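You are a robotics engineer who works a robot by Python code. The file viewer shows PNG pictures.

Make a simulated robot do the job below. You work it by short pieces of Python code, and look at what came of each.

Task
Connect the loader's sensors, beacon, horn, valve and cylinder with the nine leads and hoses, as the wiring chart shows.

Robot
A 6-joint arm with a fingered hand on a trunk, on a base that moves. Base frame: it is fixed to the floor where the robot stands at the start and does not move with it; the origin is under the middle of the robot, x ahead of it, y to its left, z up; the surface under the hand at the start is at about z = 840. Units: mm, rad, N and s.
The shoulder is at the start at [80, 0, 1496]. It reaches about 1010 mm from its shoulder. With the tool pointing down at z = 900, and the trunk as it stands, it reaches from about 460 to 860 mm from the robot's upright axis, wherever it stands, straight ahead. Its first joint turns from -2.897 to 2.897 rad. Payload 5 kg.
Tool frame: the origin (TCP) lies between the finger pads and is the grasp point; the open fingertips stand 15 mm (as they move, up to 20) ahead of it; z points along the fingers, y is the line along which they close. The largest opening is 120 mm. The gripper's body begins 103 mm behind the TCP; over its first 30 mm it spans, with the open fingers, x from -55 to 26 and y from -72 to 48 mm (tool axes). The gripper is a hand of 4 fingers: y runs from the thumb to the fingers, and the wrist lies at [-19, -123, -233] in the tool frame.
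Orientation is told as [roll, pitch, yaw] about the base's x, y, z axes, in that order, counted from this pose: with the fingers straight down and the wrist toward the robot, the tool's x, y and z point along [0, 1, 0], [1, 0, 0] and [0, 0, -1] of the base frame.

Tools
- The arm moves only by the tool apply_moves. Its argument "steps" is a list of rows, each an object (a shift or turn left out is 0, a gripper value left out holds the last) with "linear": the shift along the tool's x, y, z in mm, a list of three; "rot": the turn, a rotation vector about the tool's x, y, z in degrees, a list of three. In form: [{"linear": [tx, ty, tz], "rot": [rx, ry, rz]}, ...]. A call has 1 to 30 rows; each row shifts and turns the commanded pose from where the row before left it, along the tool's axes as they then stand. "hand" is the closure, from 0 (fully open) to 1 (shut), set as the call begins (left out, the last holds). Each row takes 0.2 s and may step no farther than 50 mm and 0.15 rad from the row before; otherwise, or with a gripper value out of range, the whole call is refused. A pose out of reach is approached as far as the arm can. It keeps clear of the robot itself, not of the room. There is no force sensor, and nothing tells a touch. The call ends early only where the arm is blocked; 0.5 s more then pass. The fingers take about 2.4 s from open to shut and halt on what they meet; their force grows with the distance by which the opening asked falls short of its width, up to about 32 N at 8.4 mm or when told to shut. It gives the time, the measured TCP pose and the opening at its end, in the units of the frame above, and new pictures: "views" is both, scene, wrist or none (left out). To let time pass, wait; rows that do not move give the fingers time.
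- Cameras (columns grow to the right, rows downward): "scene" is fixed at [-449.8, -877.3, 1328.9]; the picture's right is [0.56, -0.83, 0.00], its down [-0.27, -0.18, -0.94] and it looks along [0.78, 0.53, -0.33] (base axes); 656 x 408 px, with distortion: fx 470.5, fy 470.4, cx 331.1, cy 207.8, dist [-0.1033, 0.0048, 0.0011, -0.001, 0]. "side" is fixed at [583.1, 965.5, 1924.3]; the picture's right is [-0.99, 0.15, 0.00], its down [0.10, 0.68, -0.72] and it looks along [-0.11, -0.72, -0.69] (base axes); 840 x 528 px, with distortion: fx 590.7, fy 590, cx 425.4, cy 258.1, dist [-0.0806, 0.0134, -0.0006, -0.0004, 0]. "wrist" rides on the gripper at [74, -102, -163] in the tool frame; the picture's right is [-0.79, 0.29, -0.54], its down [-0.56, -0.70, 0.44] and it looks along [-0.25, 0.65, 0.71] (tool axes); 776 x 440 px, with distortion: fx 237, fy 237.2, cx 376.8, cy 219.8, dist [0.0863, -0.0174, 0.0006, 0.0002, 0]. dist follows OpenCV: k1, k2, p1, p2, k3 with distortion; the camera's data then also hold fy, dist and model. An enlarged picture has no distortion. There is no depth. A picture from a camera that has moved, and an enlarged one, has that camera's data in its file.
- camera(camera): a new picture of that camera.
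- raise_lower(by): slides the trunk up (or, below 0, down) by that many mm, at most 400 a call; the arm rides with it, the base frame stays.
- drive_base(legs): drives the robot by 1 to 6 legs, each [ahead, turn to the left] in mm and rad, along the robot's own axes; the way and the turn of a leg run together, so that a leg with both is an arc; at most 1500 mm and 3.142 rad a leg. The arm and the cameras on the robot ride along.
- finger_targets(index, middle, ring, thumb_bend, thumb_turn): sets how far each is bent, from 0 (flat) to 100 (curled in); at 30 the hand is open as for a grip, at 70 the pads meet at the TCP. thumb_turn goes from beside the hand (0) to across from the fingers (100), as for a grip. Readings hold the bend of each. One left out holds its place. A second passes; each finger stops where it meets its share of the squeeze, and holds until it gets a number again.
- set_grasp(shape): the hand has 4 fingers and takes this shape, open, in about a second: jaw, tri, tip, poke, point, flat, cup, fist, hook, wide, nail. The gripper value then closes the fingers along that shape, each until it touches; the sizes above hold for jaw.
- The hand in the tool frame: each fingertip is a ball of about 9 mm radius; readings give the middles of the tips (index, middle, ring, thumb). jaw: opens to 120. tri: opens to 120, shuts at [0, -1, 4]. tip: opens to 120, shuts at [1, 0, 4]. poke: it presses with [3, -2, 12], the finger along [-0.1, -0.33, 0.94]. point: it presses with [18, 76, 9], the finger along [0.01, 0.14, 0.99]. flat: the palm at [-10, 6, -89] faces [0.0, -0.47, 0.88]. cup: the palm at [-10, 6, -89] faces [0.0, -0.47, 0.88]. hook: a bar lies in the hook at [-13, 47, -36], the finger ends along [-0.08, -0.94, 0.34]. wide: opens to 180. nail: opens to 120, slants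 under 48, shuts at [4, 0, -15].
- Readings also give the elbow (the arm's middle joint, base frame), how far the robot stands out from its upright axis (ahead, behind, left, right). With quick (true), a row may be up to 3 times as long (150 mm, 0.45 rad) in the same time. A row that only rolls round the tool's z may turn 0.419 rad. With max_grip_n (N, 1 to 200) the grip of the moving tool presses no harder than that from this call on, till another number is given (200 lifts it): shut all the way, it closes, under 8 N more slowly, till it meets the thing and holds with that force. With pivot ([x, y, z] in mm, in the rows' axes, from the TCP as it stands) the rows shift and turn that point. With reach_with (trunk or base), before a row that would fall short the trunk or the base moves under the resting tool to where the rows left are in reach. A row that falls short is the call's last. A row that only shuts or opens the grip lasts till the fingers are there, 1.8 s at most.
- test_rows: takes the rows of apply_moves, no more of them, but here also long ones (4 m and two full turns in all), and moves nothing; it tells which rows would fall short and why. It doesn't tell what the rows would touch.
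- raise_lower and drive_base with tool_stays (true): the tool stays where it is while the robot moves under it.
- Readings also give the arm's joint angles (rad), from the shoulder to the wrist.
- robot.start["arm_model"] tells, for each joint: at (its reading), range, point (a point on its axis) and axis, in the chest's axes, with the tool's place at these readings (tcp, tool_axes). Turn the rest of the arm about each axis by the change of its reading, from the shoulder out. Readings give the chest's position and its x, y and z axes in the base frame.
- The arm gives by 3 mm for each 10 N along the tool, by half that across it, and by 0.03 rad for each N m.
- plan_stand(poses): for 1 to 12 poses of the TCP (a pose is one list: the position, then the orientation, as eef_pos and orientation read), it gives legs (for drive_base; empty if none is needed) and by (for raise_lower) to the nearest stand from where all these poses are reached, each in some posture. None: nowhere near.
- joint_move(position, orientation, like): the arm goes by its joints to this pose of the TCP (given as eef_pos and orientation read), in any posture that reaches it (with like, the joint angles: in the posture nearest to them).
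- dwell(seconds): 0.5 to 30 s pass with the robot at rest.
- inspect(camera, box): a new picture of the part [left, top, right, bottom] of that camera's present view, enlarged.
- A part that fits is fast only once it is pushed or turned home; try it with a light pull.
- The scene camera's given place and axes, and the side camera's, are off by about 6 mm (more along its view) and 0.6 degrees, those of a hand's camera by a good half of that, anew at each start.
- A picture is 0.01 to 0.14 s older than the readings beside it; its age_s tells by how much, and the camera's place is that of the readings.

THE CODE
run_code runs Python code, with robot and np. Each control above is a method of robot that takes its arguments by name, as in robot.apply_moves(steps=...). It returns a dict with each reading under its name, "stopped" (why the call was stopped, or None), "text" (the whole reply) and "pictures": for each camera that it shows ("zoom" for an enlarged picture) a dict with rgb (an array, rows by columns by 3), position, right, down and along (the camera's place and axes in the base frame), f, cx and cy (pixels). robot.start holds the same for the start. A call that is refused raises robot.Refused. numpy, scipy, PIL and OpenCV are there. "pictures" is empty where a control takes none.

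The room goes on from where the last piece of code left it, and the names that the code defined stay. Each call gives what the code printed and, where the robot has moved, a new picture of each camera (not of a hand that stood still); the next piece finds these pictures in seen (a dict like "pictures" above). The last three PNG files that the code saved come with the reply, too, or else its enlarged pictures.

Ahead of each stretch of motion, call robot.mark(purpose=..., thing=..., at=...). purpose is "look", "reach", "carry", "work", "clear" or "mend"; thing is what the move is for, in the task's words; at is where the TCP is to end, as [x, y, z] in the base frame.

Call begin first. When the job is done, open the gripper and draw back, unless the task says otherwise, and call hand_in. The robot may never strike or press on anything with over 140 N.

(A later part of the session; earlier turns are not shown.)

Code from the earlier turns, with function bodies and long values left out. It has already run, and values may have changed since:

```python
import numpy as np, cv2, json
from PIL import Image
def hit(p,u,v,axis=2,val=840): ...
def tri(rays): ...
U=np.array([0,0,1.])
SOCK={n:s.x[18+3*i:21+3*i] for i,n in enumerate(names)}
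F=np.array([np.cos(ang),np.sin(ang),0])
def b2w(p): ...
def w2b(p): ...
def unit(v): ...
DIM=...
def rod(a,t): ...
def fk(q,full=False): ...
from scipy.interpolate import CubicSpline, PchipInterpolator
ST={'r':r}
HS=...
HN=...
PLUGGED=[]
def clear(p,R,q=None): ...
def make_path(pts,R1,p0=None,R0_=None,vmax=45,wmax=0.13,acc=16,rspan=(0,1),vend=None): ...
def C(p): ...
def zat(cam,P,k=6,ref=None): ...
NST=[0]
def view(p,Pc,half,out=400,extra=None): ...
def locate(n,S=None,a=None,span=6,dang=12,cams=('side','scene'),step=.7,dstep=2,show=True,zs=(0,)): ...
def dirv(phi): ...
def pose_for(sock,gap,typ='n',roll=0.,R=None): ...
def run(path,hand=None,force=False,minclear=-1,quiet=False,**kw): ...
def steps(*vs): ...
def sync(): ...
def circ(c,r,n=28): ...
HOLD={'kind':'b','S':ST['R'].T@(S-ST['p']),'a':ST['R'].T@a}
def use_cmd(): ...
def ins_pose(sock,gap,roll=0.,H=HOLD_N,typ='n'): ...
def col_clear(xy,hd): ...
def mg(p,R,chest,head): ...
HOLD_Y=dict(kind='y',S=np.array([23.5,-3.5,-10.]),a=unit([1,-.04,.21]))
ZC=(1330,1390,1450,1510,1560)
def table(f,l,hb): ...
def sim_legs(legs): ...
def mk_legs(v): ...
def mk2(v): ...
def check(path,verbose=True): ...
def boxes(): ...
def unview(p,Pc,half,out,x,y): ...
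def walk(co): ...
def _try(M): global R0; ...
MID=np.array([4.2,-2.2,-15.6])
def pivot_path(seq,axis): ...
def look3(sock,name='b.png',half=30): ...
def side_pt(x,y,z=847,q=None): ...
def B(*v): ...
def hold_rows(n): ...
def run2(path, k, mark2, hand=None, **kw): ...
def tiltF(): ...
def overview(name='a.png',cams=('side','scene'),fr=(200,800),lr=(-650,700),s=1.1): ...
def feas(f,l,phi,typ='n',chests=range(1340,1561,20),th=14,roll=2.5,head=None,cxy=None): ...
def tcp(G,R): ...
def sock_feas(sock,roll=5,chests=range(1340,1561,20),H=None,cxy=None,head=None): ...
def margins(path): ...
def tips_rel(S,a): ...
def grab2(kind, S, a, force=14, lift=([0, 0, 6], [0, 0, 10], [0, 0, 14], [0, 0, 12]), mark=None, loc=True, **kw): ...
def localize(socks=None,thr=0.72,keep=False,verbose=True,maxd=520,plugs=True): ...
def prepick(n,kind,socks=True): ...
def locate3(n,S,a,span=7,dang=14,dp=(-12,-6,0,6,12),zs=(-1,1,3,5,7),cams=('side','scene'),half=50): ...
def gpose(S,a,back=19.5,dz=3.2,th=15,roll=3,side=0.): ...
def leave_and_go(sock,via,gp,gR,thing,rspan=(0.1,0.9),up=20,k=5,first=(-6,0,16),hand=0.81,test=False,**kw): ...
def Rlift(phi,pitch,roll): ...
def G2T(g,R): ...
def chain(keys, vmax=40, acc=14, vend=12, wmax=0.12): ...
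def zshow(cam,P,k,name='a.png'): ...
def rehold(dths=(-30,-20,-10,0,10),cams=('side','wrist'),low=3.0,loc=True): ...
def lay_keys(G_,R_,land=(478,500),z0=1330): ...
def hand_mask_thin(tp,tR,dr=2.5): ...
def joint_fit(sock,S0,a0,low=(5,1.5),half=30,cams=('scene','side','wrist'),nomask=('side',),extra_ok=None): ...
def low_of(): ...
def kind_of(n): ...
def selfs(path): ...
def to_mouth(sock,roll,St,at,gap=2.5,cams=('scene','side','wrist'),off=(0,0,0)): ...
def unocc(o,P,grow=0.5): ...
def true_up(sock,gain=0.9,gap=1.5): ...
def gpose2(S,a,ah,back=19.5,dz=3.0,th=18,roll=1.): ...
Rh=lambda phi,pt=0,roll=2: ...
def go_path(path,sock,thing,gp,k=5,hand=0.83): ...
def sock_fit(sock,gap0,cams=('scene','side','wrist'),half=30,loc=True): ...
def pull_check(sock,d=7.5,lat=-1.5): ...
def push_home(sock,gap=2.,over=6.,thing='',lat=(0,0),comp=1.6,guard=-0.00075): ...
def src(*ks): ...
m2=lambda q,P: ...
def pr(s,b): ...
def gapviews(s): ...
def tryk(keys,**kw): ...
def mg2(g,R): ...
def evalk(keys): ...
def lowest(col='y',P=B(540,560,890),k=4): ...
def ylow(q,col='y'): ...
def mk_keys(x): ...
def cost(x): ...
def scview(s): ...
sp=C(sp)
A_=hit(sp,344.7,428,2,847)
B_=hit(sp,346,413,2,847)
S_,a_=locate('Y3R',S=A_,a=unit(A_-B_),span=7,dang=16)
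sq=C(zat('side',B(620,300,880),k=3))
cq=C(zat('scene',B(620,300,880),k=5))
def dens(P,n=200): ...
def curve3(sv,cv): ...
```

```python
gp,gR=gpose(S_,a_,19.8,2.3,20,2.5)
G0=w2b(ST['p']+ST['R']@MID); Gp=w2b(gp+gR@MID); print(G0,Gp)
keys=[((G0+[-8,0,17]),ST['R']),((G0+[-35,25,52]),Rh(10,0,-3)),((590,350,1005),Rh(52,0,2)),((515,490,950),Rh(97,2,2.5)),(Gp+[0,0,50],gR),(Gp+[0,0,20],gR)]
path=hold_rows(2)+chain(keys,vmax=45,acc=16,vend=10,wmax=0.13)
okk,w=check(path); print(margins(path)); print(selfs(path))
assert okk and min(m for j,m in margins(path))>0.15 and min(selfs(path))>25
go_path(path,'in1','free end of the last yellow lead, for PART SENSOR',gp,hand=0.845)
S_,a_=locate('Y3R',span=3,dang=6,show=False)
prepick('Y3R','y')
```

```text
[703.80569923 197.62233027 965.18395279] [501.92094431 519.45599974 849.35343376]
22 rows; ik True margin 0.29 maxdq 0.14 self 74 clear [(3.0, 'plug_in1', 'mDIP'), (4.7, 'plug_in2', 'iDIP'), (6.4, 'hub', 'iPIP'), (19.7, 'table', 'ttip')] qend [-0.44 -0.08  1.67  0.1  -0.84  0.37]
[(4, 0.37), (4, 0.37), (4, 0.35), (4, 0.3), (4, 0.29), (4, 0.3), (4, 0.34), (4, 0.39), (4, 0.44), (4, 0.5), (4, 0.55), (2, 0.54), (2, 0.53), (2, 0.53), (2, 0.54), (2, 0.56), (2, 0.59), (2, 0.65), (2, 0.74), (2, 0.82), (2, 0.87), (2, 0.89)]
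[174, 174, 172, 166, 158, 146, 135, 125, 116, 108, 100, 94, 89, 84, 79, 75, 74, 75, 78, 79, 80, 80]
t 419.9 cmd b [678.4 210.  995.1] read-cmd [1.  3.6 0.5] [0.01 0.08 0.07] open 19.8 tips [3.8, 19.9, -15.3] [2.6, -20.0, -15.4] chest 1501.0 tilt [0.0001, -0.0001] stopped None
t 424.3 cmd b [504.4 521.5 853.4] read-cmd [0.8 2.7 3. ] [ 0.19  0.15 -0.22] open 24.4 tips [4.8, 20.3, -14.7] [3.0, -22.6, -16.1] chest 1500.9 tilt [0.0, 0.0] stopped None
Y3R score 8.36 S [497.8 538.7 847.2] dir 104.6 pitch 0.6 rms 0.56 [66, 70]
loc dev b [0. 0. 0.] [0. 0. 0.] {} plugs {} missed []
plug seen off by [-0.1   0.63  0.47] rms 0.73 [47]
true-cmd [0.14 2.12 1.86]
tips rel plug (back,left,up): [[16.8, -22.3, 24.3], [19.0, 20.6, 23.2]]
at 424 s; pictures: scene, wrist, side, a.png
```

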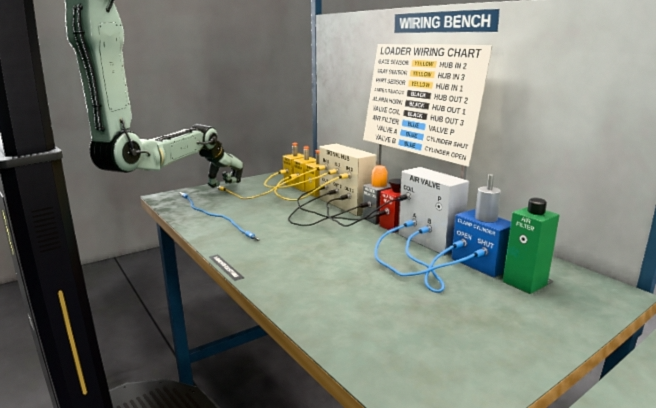

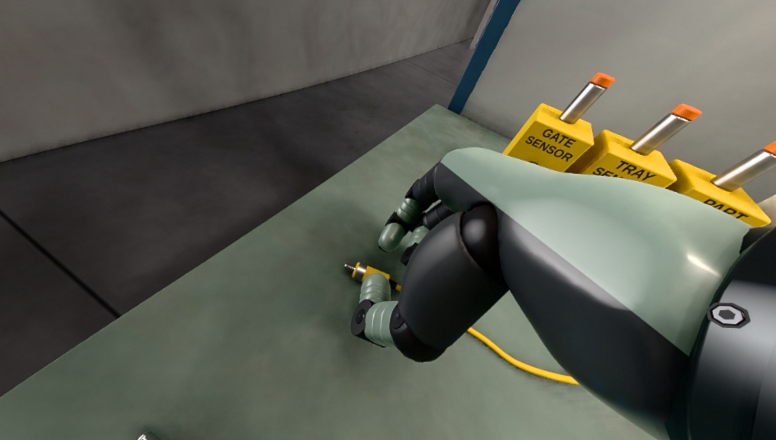

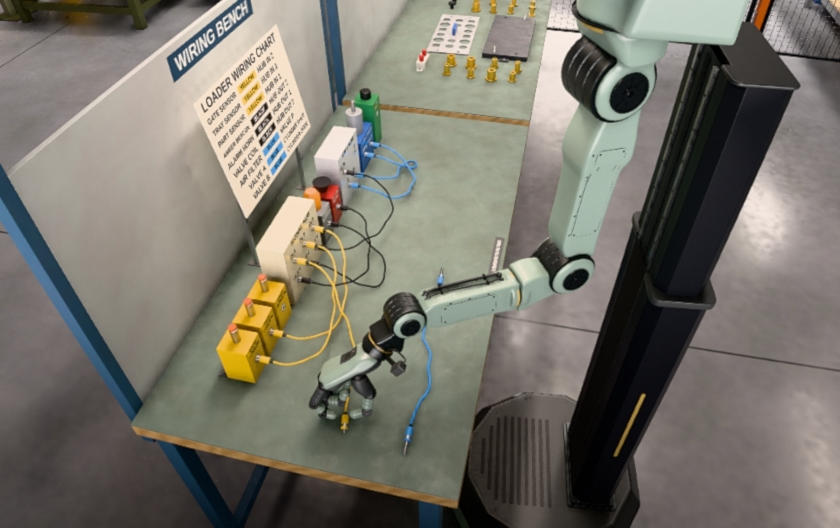

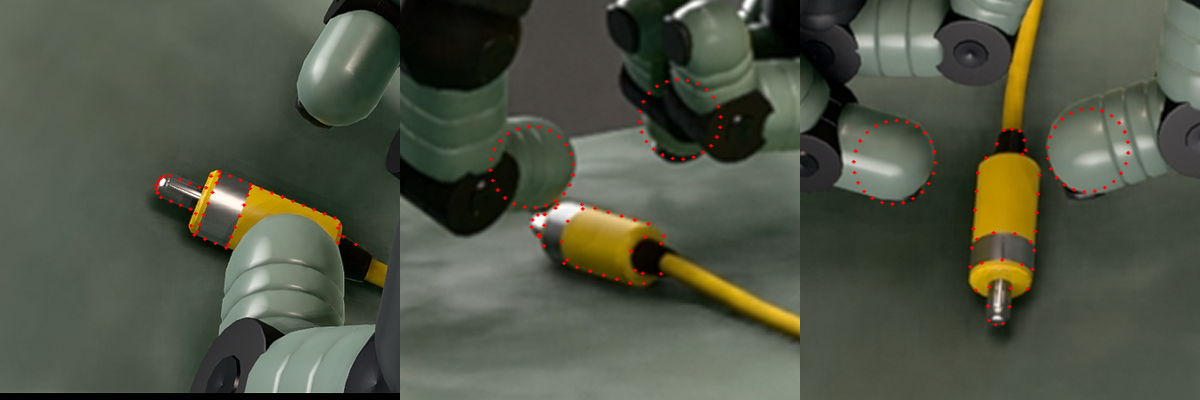

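```python
gp,gR=gpose(S_,a_,20.2,2.2,20,2.5)
sync()
run(make_path([gp+U*8,gp],gR,acc=10,vend=6),minclear=-3,quiet=True)
ok=grab2('y',S_,a_,14,lift=([0,0,6],[0,-1,10],[1,-3,14],[3,-6,12]),mark=dict(purpose='carry',thing='last yellow lead, plug to PART SENSOR',at=ins_pose('part',15,7,H=HOLD_Y)[0].tolist()),zprior=(3.0,1.2))
print(low_of())
```

```text
true-cmd [0.14 2.12 1.86] [ 0.2  0.1 -0.1]
t 425.2 cmd b [504.8 521.3 833.5] read-cmd [-0.3  2.   1.6] [-0.04 -0.33  0.17] open 24.3 tips [4.8, 20.3, -14.7] [3.2, -21.5, -17.0] chest 1500.9 tilt [-0.0003, 0.0] stopped None
t 427.5 cmd b [504.8 521.3 833.5] read-cmd [-0.3  0.5  1.5] [-0.18 -0.25  0.16] open 7.9 tips [4.2, 11.3, -15.3] [3.1, -16.2, -16.7] chest 1500.9 tilt [0.0, 0.0] stopped None
t 428.8 cmd b [508.8 511.3 875.5] read-cmd [-0.2 -0.5  1. ] [-0.04 -0.33  0.05] open 7.9 tips [4.2, 11.3, -15.3] [3.1, -16.2, -16.7] chest 1500.8 tilt [0.0, -0.0001] stopped None
loc dev b [0. 0. 0.] [0. 0. 0.] {} plugs {} missed []
in hand: back 19.9 low 1.67 y -3.59 theta 18.5 yaw -3.1 rms 0.73 ['scene', 'side', 'wrist'] [30, 53, 44] sd [0.05 0.04 0.1 ] [0.16 0.25]
(1.67, 19.9)
at 429 s; pictures: scene, wrist, side, a.png
```

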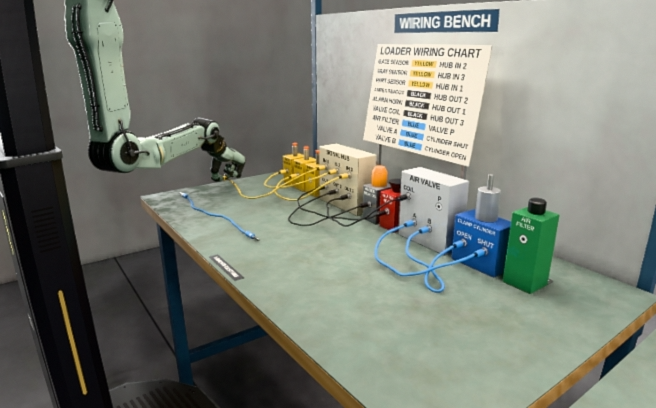

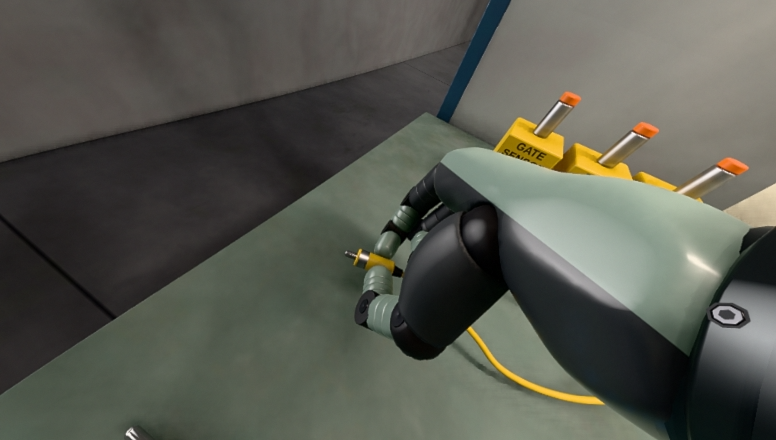

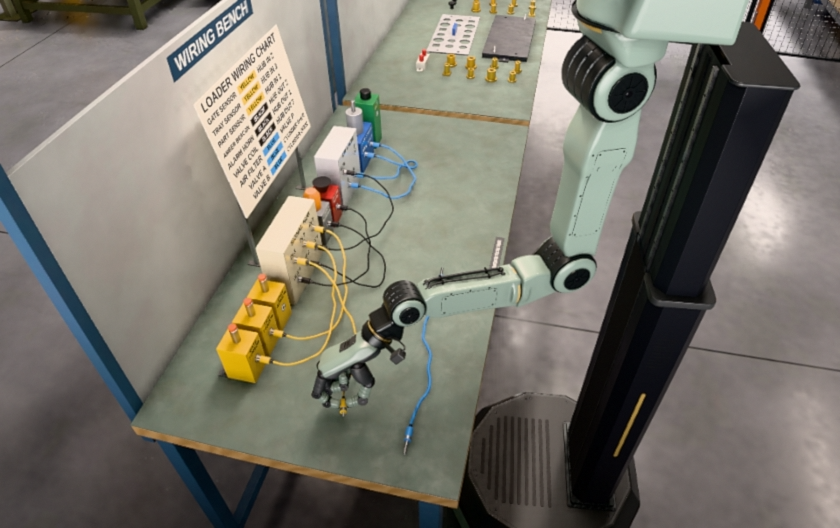

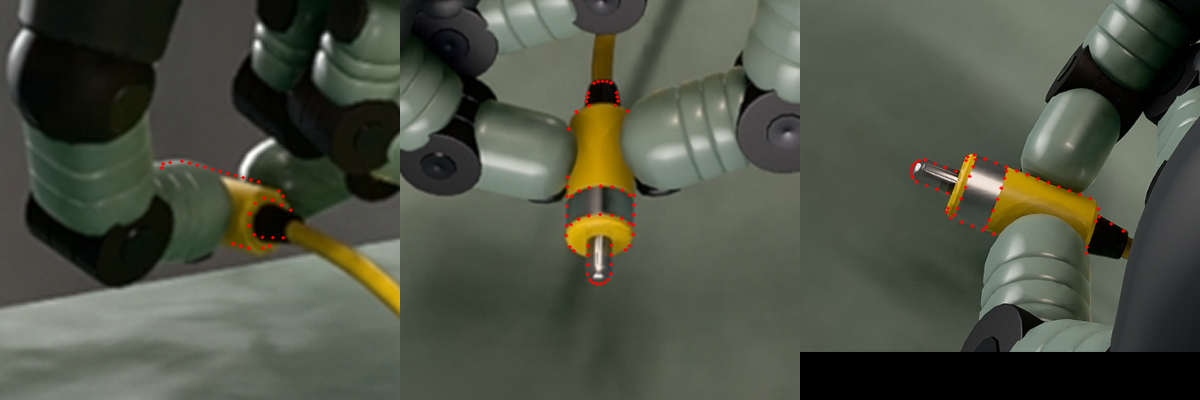

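```python
ROLL=5
p_,R_=pose_for('part',16,'n',ROLL); Gs=w2b(p_+R_@MID); print(Gs)
keys=[((522,440,940),Rh(80,2,2.5)),((575,340,975),Rh(38,2,4)),((650,299,962),Rh(7,1,5)),(Gs+[-5,0,20],R_),(Gs,R_)]
path=chain(keys,vmax=42,acc=14,vend=8,wmax=0.13)
okk,w=check(path); print(margins(path)); print(selfs(path)); print('seated',clear(p_+F*28,R_)[:4])
assert okk and min(m for j,m in margins(path))>0.15 and min(selfs(path))>25
run(path,max_grip_n=21,quiet=True)
St_,at_=rehold((-15,-10,0,10),low=2.6,cams=('wrist',))
rj=joint_fit('part',St_,at_,cams=('scene','wrist'))
```

```text
[677.43487172 291.95916763 896.45330806]
20 rows; ik True margin 0.30 maxdq 0.14 self 54 clear [(15.1, 'plug_tray', 'tIP'), (26.8, 'plug_in1', 'iPIP'), (30.2, 'plug_out1', 'iPIP'), (46.2, 'table', 'ttip')] qend [-0.26  0.36  1.24 -0.63 -1.59  2.1 ]
[(2, 0.8), (2, 0.75), (2, 0.69), (2, 0.64), (2, 0.6), (2, 0.58), (2, 0.57), (2, 0.58), (2, 0.59), (4, 0.58), (4, 0.52), (4, 0.46), (4, 0.4), (4, 0.35), (4, 0.31), (4, 0.3), (4, 0.32), (4, 0.37), (4, 0.4), (4, 0.42)]
[75, 68, 60, 55, 53, 55, 60, 68, 78, 87, 94, 106, 120, 135, 150, 157, 161, 164, 166, 167]
seated [(8.2, 'sens', 'tIP'), (11.6, 'hub', 'iPIP'), (13.6, 'plug_tray', 'tIP'), (26.0, 'plug_in1', 'iprox')]
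t 433.4 cmd b [678.3 291.1 880.2] read-cmd [0.4 1.  2.8] [-0.26 -0.42  0.35] open 4.9 tips [6.1, 9.4, -14.3] [3.7, -16.7, -17.5] chest 1499.5 tilt [0.0002, 0.0] stopped None
loc dev b [ 0.34 -1.8  -1.94] [ 0.   -0.01 -0.07] {} plugs {'tray': (0.6, 0.38), 'in1': (0.67, 0.24), 'in2': (0.58, 0.17), 'in3': (0.49, 0.25), 'out1': (0.61, 0.15), 'out2': (0.48, 0.25)} missed ['part']
coarse 3.38 0.0
in hand: back 20.6 low 2.56 y -4.12 theta 16.8 yaw 1.2 rms 0.68 ['wrist'] [48] sd [0.04 0.04 0.02] [0.17 0.  ]
theta 13.5 yaw -1.3 rms 0.68 [8, 47] tip-socket [-15.3   -1.26   0.76] axis L -1.9 U 5.2
at 434 s; pictures: scene, wrist, side, a.png
```

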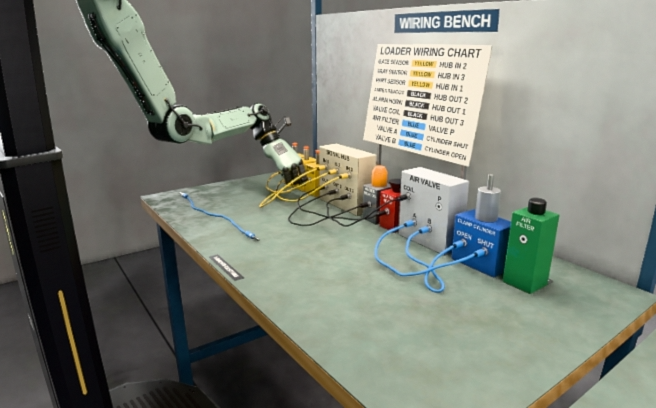

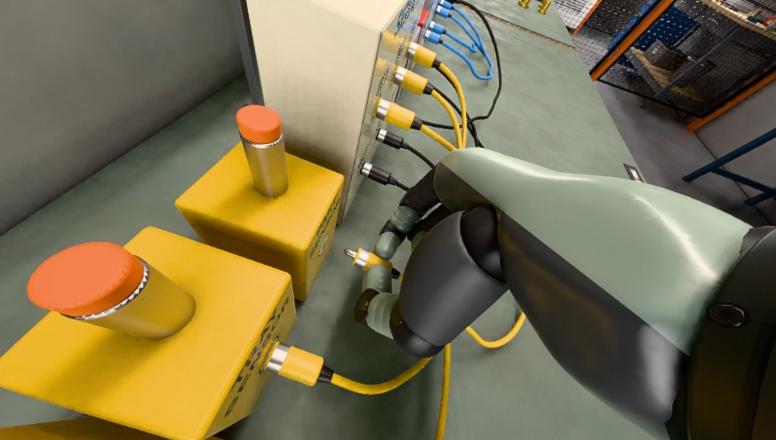

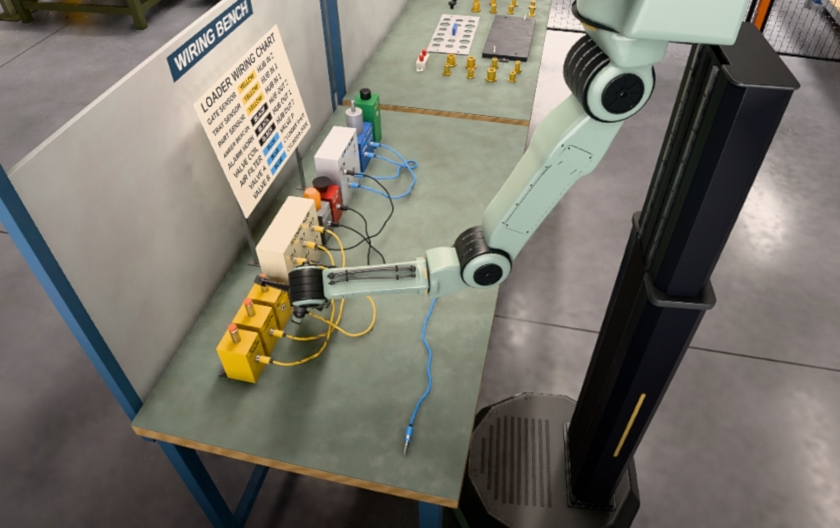

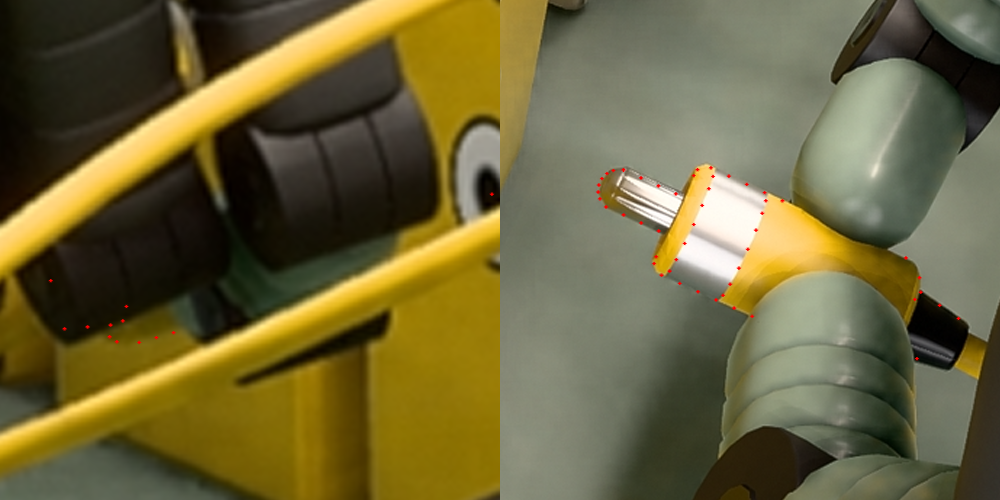

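```python
Sj,aj=rj
HOLD['S'],HOLD['a']=Sj,aj; print('joint',low_of(),Sj.round(2)); HOLD['S'],HOLD['a']=St_,at_; print('wrist',low_of(),St_.round(2))
Sm=Sj*0.7+St_*0.3; am=unit(aj*0.7+at_*0.3)
r_=to_mouth('part',ROLL,Sm,am,gap=2.5,cams=('scene','side','wrist'))
```

```text
joint (4.97, 20.6) [23.1  -3.03 -5.95]
wrist (2.56, 20.6) [23.22 -3.67 -7.17]
low,back (4.24, 20.7)
true-cmd [-0.24  0.49  1.39] [-0.09 -0.4   0.36]
seated clear [(9.9, 'hub', 'iPIP'), (11.2, 'sens', 'itip'), (13.7, 'plug_tray', 'tIP')]
t 434.8 cmd b [690.  291.5 882.8] read-cmd [ 0.6 -1.1  0.8] [ 0.1  -0.21 -0.4 ] open 5.1 tips [6.1, 9.4, -14.3] [3.7, -16.7, -17.5] chest 1499.4 tilt [0.0003, 0.0] stopped None
loc dev b [ 0.69 -0.78  0.26] [-0.04 -0.02 -0.04] {} plugs {'tray': (0.57, 0.26), 'in1': (0.74, 0.24), 'in2': (0.52, 0.15), 'in3': (0.71, 0.31), 'out1': (0.53, 0.09), 'out2': (0.57, 0.17)} missed []
theta 14.0 yaw -0.9 rms 0.66 [9, 22, 48] tip-socket [-2.33 -1.45 -1.61] axis L -0.1 U 0.7
at 435 s; pictures: scene, wrist, side, a.png
```

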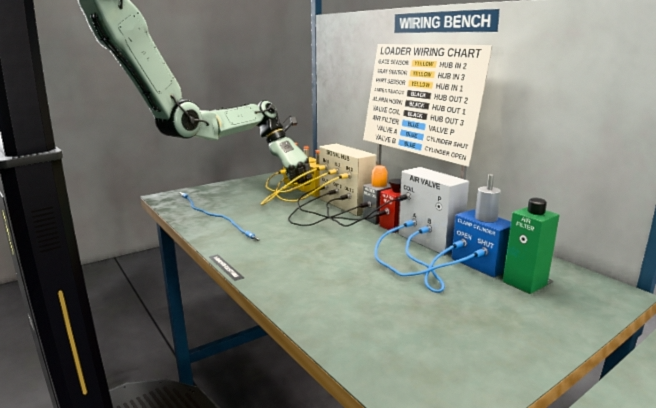

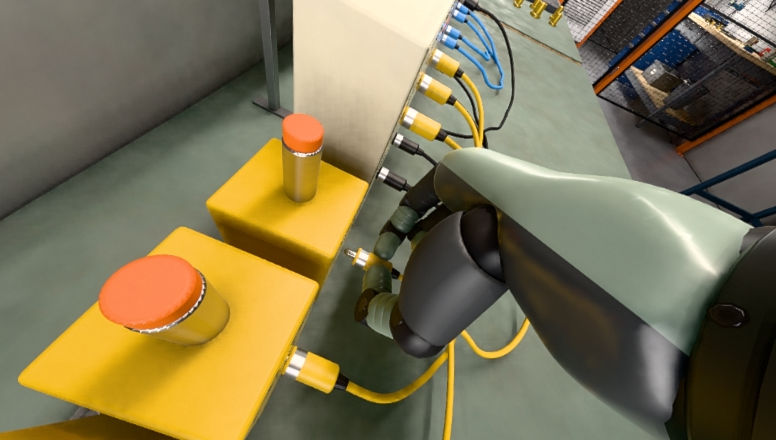

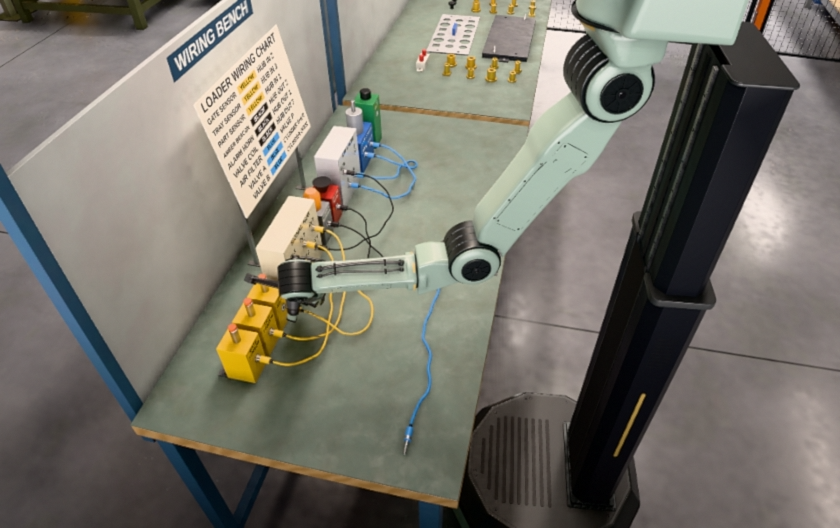

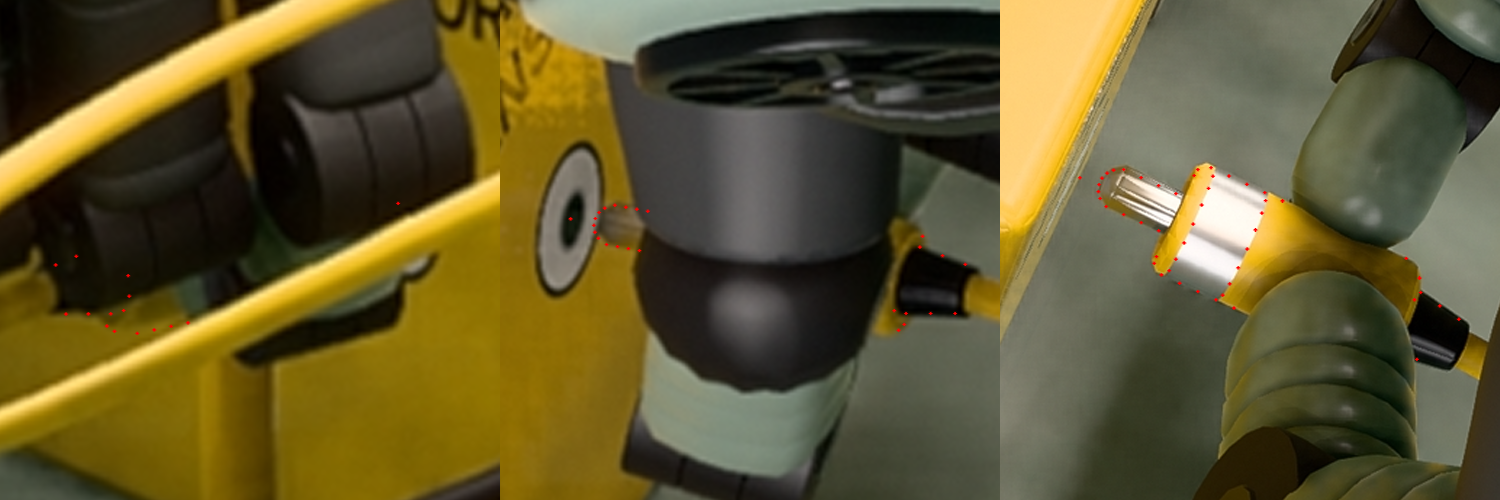

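```python
push_home('part',gap=2.4,over=9,thing='yellow plug into PART SENSOR',lat=(1.0,1.5),comp=0.3)
```

```text
t 435.8 cmd b [696.2 292.5 884.3] read-cmd [-0.8 -0.1 -0.1] [ 0.1  -0.21 -0.4 ] open 5.0 tips [6.1, 10.4, -14.5] [3.7, -16.7, -17.5] chest 1499.4 tilt [0.0, 0.0001] stopped None
tilt change -0.0003 finger change 1.0
t 437.0 cmd b [711.4 292.8 884.3] read-cmd [-5.5  0.5 -1.7] [-0.07  0.24 -0.47] open 4.7 tips [8.1, 10.2, -13.9] [0.6, -15.7, -16.8] chest 1499.9 tilt [-0.0013, 0.0003] stopped None
tilt change -0.0016
at 437 s; pictures: scene, wrist, side, b.png
```

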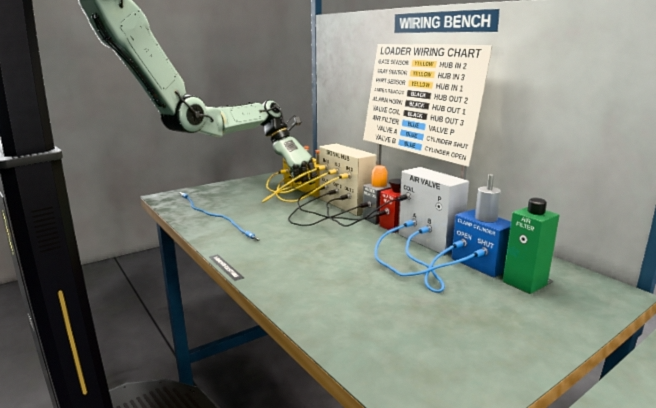

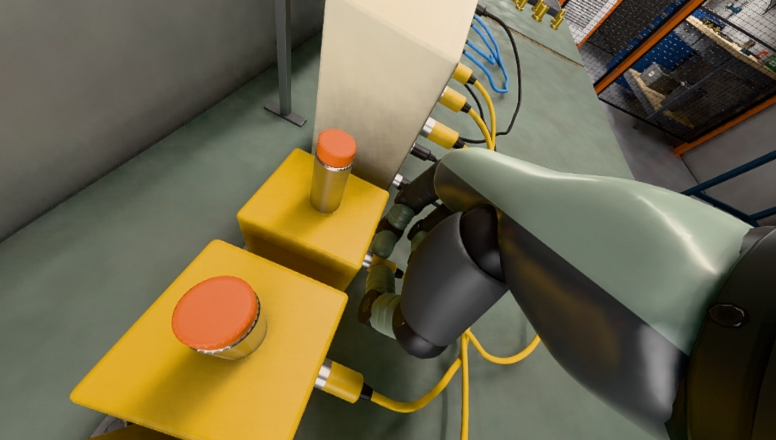

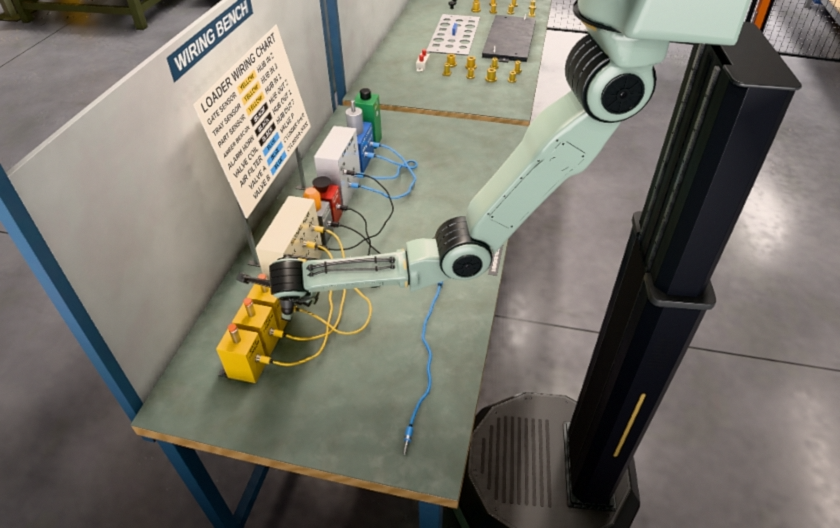

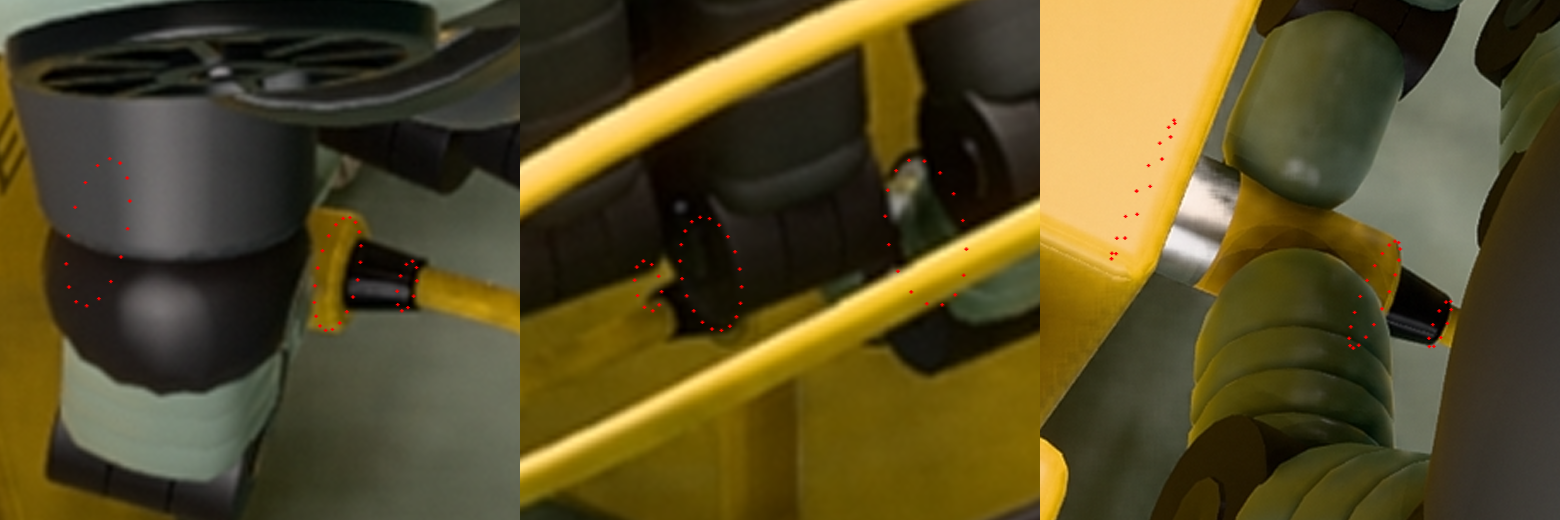

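```python
run(steps([0,0.7,0.9],[0.5,0.7,0.9],[1.2,0,0]),quiet=True,minclear=-10); print(tiltF()-ST['t0'])
use_cmd(); ST['dev'][NST[0]]*=0; look3('part')
```

```text
t 438.1 cmd b [713.1 294.2 886.1] read-cmd [-7.2 -1.3 -1.1] [-0.13  0.25 -0.7 ] open 3.6 tips [7.3, 11.8, -13.1] [0.8, -13.7, -16.8] chest 1500.0 tilt [-0.0014, 0.0004] stopped None
-0.001729597737685245
at 438 s; pictures: scene, wrist, side, b.png
```

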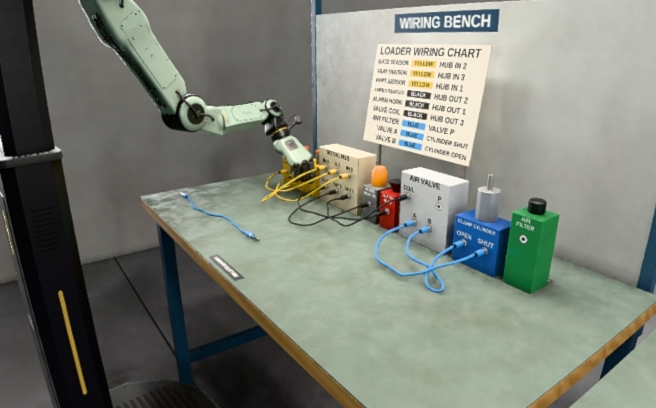

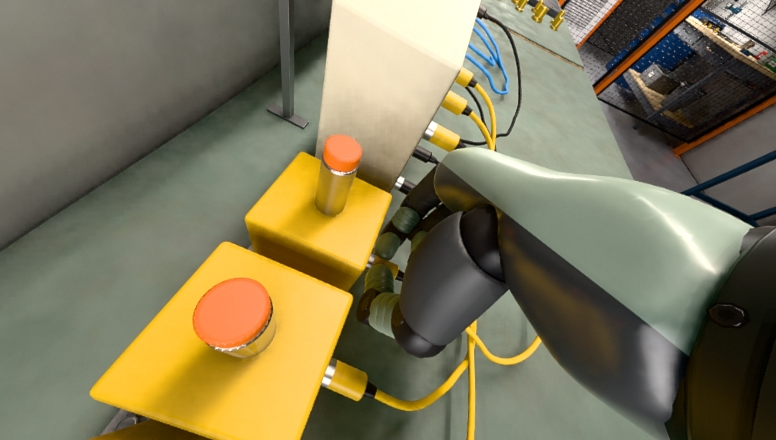

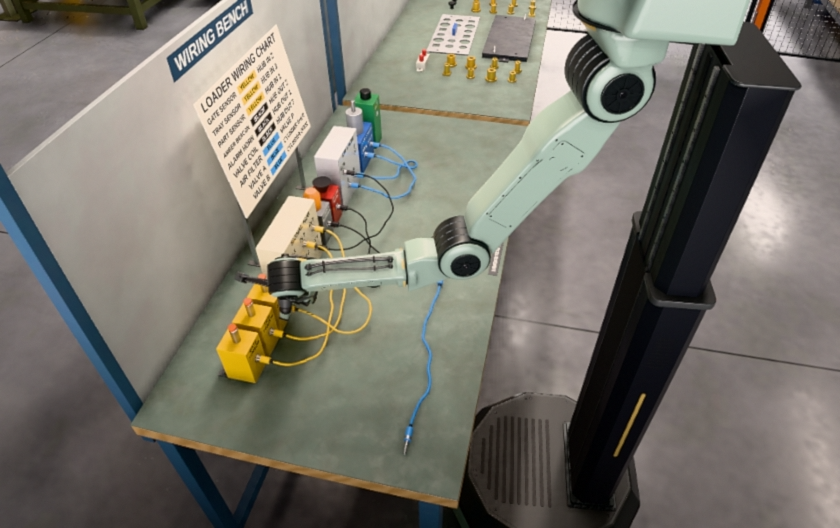

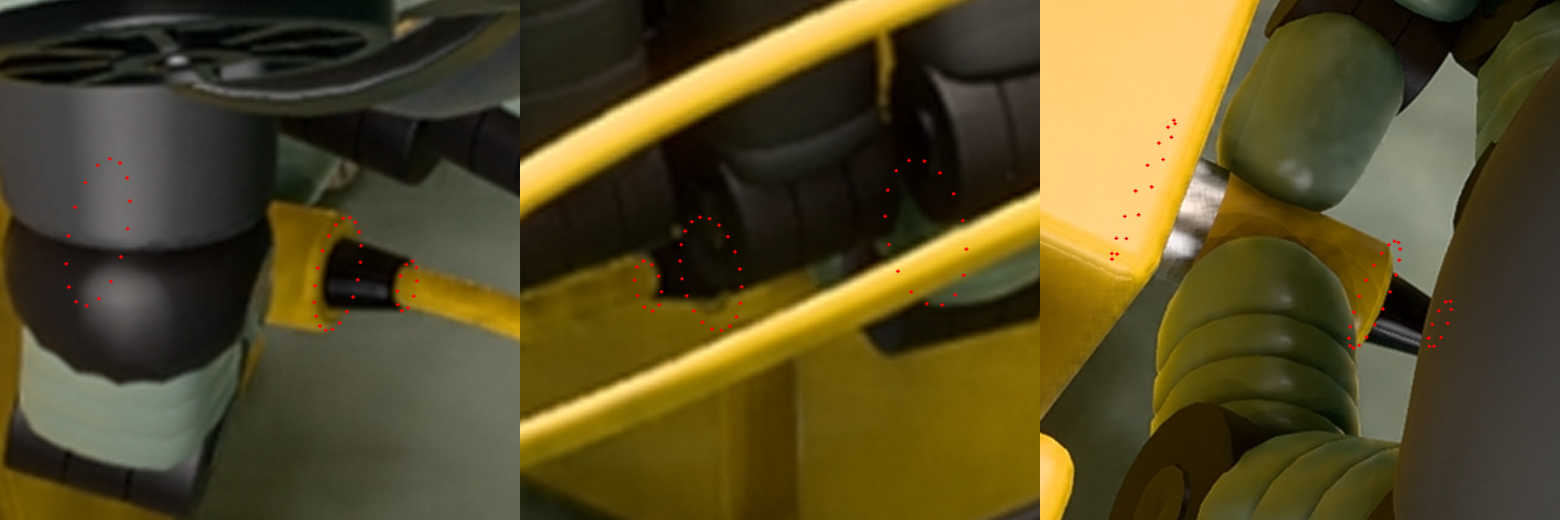

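```python
def sdview(s,c='side'):
    q=C(zat(c,SOCK[s]-F*20,k=6)); P=SOCK[s]
    return view(q,P-F*30,16,400,np.vstack([circ(P-F*29.5,6.6,20),circ(P-F*38,2.9,10)]))
g1=np.vstack([sdview('part'),sdview('part','scene')])
robot.mark(purpose='work',thing='light pull on the plug in PART SENSOR',at=(ST['p']+B(-10.5,-1,-1)).tolist())
run(steps([-4,-0.4,-0.6],[-3.5,-0.4,-0.5],[-3,-0.2,-0.3]),quiet=True,minclear=-10); print(tiltF()-ST['t0'])
g2=np.vstack([sdview('part'),sdview('part','scene')]); Image.fromarray(np.hstack([g1,g2])).save('a.png')
```

```text
t 439.4 cmd b [702.6 293.2 884.7] read-cmd [ 2.6  0.8 -0.6] [ 0.04 -0.1  -0.33] open 4.0 tips [6.5, 10.9, -14.1] [5.8, -15.0, -15.7] chest 1500.6 tilt [0.0004, -0.0003] stopped None
0.0002017223214202154
at 439 s; pictures: scene, wrist, side, a.png
```

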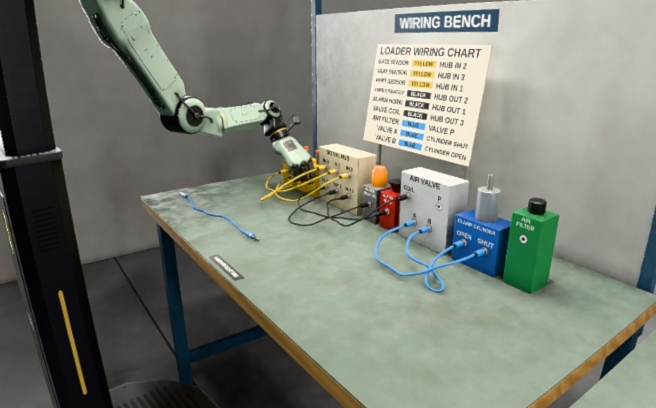

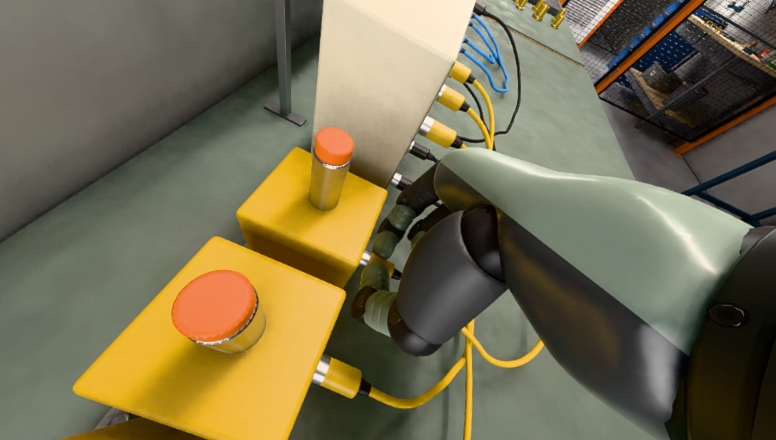

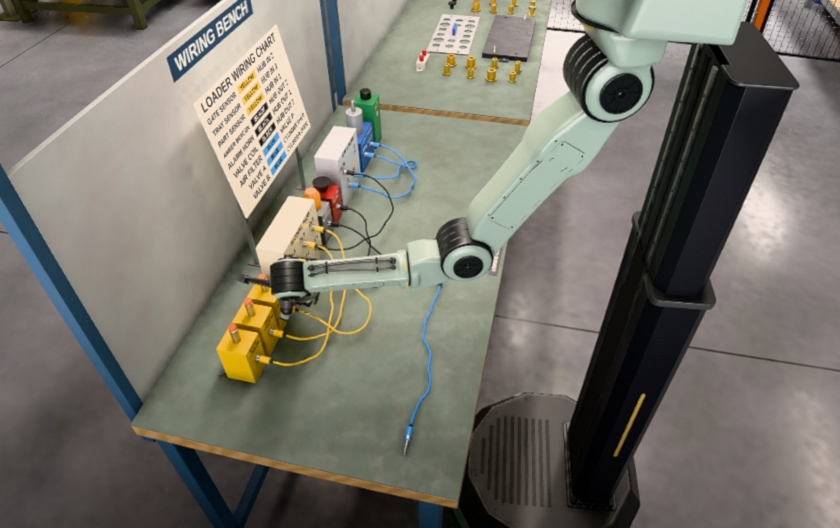

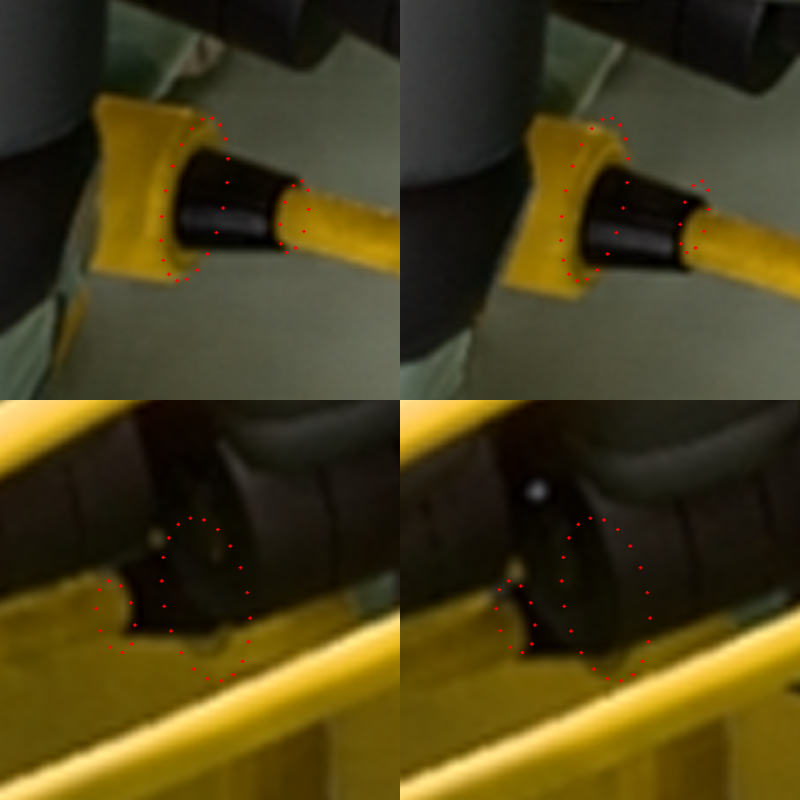

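```python
PLUGGED.append('part')
Sb,ab=locate('B1L',span=4,dang=8); Sr,ar=locate('B1R',span=4,dang=8,show=False)
print(DIM['b'],DIM['y'], w2b(SOCK['filter']), w2b(SOCK['P']), ZC)
HB={'kind':'b','S':np.array([23.5,-3.5,-9.]),'a':unit(np.array([1,-0.02,0.24]))}
for r_ in (-7,0,5,10,15): print(r_,'P',clear(*ins_pose('P',-31,r_,H=HB))[:3],'filter',clear(*ins_pose('filter',-31,r_,H=HB))[:3])
print(ST['r']['robot x, y, heading'], w2b([*ST['r']['robot x, y, heading'][:2],0]), ST['chest'], w2b(fk(ST['q'],True)[2][1]@rod(U,ST['head']).T+ST['chest']))
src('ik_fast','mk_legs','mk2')
```

```text
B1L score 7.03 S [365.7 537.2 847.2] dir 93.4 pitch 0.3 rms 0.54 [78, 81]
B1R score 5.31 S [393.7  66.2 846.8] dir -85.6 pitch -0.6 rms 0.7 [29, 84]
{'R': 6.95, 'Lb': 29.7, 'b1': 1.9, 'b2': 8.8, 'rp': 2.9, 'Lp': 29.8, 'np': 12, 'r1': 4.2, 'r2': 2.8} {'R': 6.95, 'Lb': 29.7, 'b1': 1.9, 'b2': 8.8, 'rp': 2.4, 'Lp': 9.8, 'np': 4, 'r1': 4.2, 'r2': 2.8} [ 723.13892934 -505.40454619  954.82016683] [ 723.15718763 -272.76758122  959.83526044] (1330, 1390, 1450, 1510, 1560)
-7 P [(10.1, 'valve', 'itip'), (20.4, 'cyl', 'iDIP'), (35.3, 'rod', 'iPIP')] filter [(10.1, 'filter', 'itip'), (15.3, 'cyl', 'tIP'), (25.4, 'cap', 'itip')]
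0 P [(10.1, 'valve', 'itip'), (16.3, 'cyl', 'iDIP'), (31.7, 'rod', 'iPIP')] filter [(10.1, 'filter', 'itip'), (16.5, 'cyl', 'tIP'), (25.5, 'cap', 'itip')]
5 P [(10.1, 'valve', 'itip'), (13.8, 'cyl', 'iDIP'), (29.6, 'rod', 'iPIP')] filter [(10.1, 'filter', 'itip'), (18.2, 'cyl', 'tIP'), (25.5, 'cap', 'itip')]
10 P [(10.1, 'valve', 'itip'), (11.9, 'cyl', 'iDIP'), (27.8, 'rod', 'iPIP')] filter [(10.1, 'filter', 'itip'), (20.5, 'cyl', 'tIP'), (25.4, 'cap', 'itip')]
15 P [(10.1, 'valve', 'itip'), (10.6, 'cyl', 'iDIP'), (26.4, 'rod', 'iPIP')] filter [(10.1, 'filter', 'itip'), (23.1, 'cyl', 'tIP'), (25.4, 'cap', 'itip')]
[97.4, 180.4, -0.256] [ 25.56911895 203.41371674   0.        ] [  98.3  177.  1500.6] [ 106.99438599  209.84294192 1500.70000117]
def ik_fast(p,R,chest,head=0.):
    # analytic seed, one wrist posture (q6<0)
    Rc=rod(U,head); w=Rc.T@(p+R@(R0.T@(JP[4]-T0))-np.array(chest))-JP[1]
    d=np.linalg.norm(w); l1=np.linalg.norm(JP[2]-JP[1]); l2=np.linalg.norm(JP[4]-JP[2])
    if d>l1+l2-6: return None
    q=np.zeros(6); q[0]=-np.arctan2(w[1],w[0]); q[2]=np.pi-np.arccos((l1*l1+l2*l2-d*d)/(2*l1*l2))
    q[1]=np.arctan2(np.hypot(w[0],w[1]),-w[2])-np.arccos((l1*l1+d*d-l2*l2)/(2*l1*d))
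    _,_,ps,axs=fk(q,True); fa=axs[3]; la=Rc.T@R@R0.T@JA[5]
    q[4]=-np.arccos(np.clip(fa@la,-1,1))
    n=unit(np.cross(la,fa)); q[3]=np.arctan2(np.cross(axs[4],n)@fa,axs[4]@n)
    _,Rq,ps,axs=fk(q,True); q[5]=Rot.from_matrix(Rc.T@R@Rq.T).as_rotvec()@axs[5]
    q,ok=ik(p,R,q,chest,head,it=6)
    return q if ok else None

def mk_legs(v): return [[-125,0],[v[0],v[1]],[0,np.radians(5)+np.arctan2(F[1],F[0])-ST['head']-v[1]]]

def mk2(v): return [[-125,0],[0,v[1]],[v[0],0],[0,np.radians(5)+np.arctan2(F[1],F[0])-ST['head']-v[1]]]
at 439 s; pictures: loc.png
```

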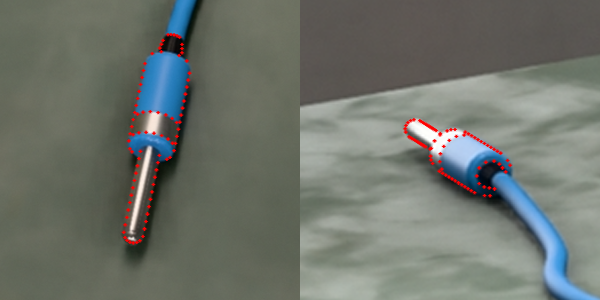

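```python
hF=np.arctan2(F[1],F[0])
tk={'pick':[gpose(Sb,ab,19.8,2.5,20,2.5)],
    'filter':[ins_pose('filter',g,3,H=HB) for g in (25,-39)],
    'P':[ins_pose('P',g,0,H=HB) for g in (25,-39)],
    'pick2':[gpose(B(480,-110,847),dirv(ph),19.8,2.5,20,2.5) for ph in (95,130)]}
def stand(f,l,hb,zs=(1400,1450,1500,1550)):
    xy=b2w([f,l,0])[:2]; hd=np.radians(hb)+hF
    return {k:[round(float(min(mg(p,R,np.r_[xy,z],hd) for p,R in v)),2) for z in zs] for k,v in tk.items()},round(float(col_clear(xy,hd)))
print('now',stand(27.8,202,6.5))
for f_,l_,hb in [(150,100,-30),(170,60,-30),(170,0,-30),(170,-100,-30),(200,0,-20),(200,-100,-40),(100,-100,-40),(100,-200,-20),(150,-50,-50),(200,60,-40),(230,100,-20)]:
    print((f_,l_,hb),stand(f_,l_,hb))
```

```text
now ({'pick': [0.44, 0.58, 0.74, 0.86], 'filter': [-1.0, -1.0, -1.0, -1.0], 'P': [0.64, 0.57, 0.38, -1.0], 'pick2': [0.13, 0.28, -1.0, -1.0]}, 259)
(150, 100, -30) ({'pick': [0.59, 0.71, 0.82, 0.83], 'filter': [0.64, 0.73, 0.58, 0.35], 'P': [0.37, 0.5, 0.63, 0.76], 'pick2': [-0.08, 0.03, 0.14, 0.27]}, 76)
(170, 60, -30) ({'pick': [0.57, 0.68, 0.78, 0.78], 'filter': [0.57, 0.69, 0.82, 0.66], 'P': [0.33, 0.46, 0.59, 0.71], 'pick2': [-0.08, 0.03, 0.14, 0.26]}, 56)
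(170, 0, -30) ({'pick': [0.59, 0.71, 0.78, 0.73], 'filter': [0.49, 0.62, 0.75, 0.87], 'P': [0.26, 0.39, 0.51, 0.63], 'pick2': [-0.2, -0.21, -0.16, -0.05]}, 56)
(170, -100, -30) ({'pick': [0.69, 0.68, -0.01, -1.0], 'filter': [0.38, 0.51, 0.65, 0.78], 'P': [0.12, 0.24, 0.36, 0.48], 'pick2': [-0.72, -0.72, -0.72, -0.72]}, 56)
(200, 0, -20) ({'pick': [0.54, 0.65, 0.76, 0.77], 'filter': [0.49, 0.62, 0.75, 0.89], 'P': [0.27, 0.4, 0.53, 0.65], 'pick2': [-0.08, -0.01, 0.13, 0.25]}, 52)
(200, -100, -40) ({'pick': [-0.32, -0.35, -0.41, -1.0], 'filter': [0.36, 0.5, 0.64, 0.77], 'P': [0.1, 0.22, 0.34, 0.46], 'pick2': [-0.72, -0.72, -0.72, -0.72]}, 1)
(100, -100, -40) ({'pick': [-0.07, -0.08, -0.07, -1.0], 'filter': [0.4, 0.52, 0.65, 0.78], 'P': [0.14, 0.25, 0.36, 0.48], 'pick2': [-0.42, -0.43, -0.37, -0.25]}, 101)
(100, -200, -20) ({'pick': [0.24, -1.0, -1.0, -1.0], 'filter': [0.3, 0.43, 0.56, 0.68], 'P': [0.03, 0.14, 0.25, 0.36], 'pick2': [-0.72, -0.72, -0.65, -0.51]}, 152)
(150, -50, -50) ({'pick': [-0.55, -0.56, -0.56, -0.43], 'filter': [0.42, 0.55, 0.68, 0.81], 'P': [0.17, 0.29, 0.41, 0.53], 'pick2': [-0.59, -0.59, -0.53, -0.4]}, 27)
(200, 60, -40) ({'pick': [-0.12, -0.11, -0.13, -0.2], 'filter': [0.54, 0.67, 0.8, 0.78], 'P': [0.32, 0.45, 0.57, 0.7], 'pick2': [-0.1, 0.0, 0.12, 0.23]}, 1)
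(230, 100, -20) ({'pick': [0.44, 0.55, 0.66, 0.76], 'filter': [0.6, 0.73, 0.83, 0.67], 'P': [0.39, 0.5, 0.61, 0.74], 'pick2': [-0.22, -0.11, 0.01, 0.14]}, 22)
at 439 s; pictures: none, as the robot has not moved
```

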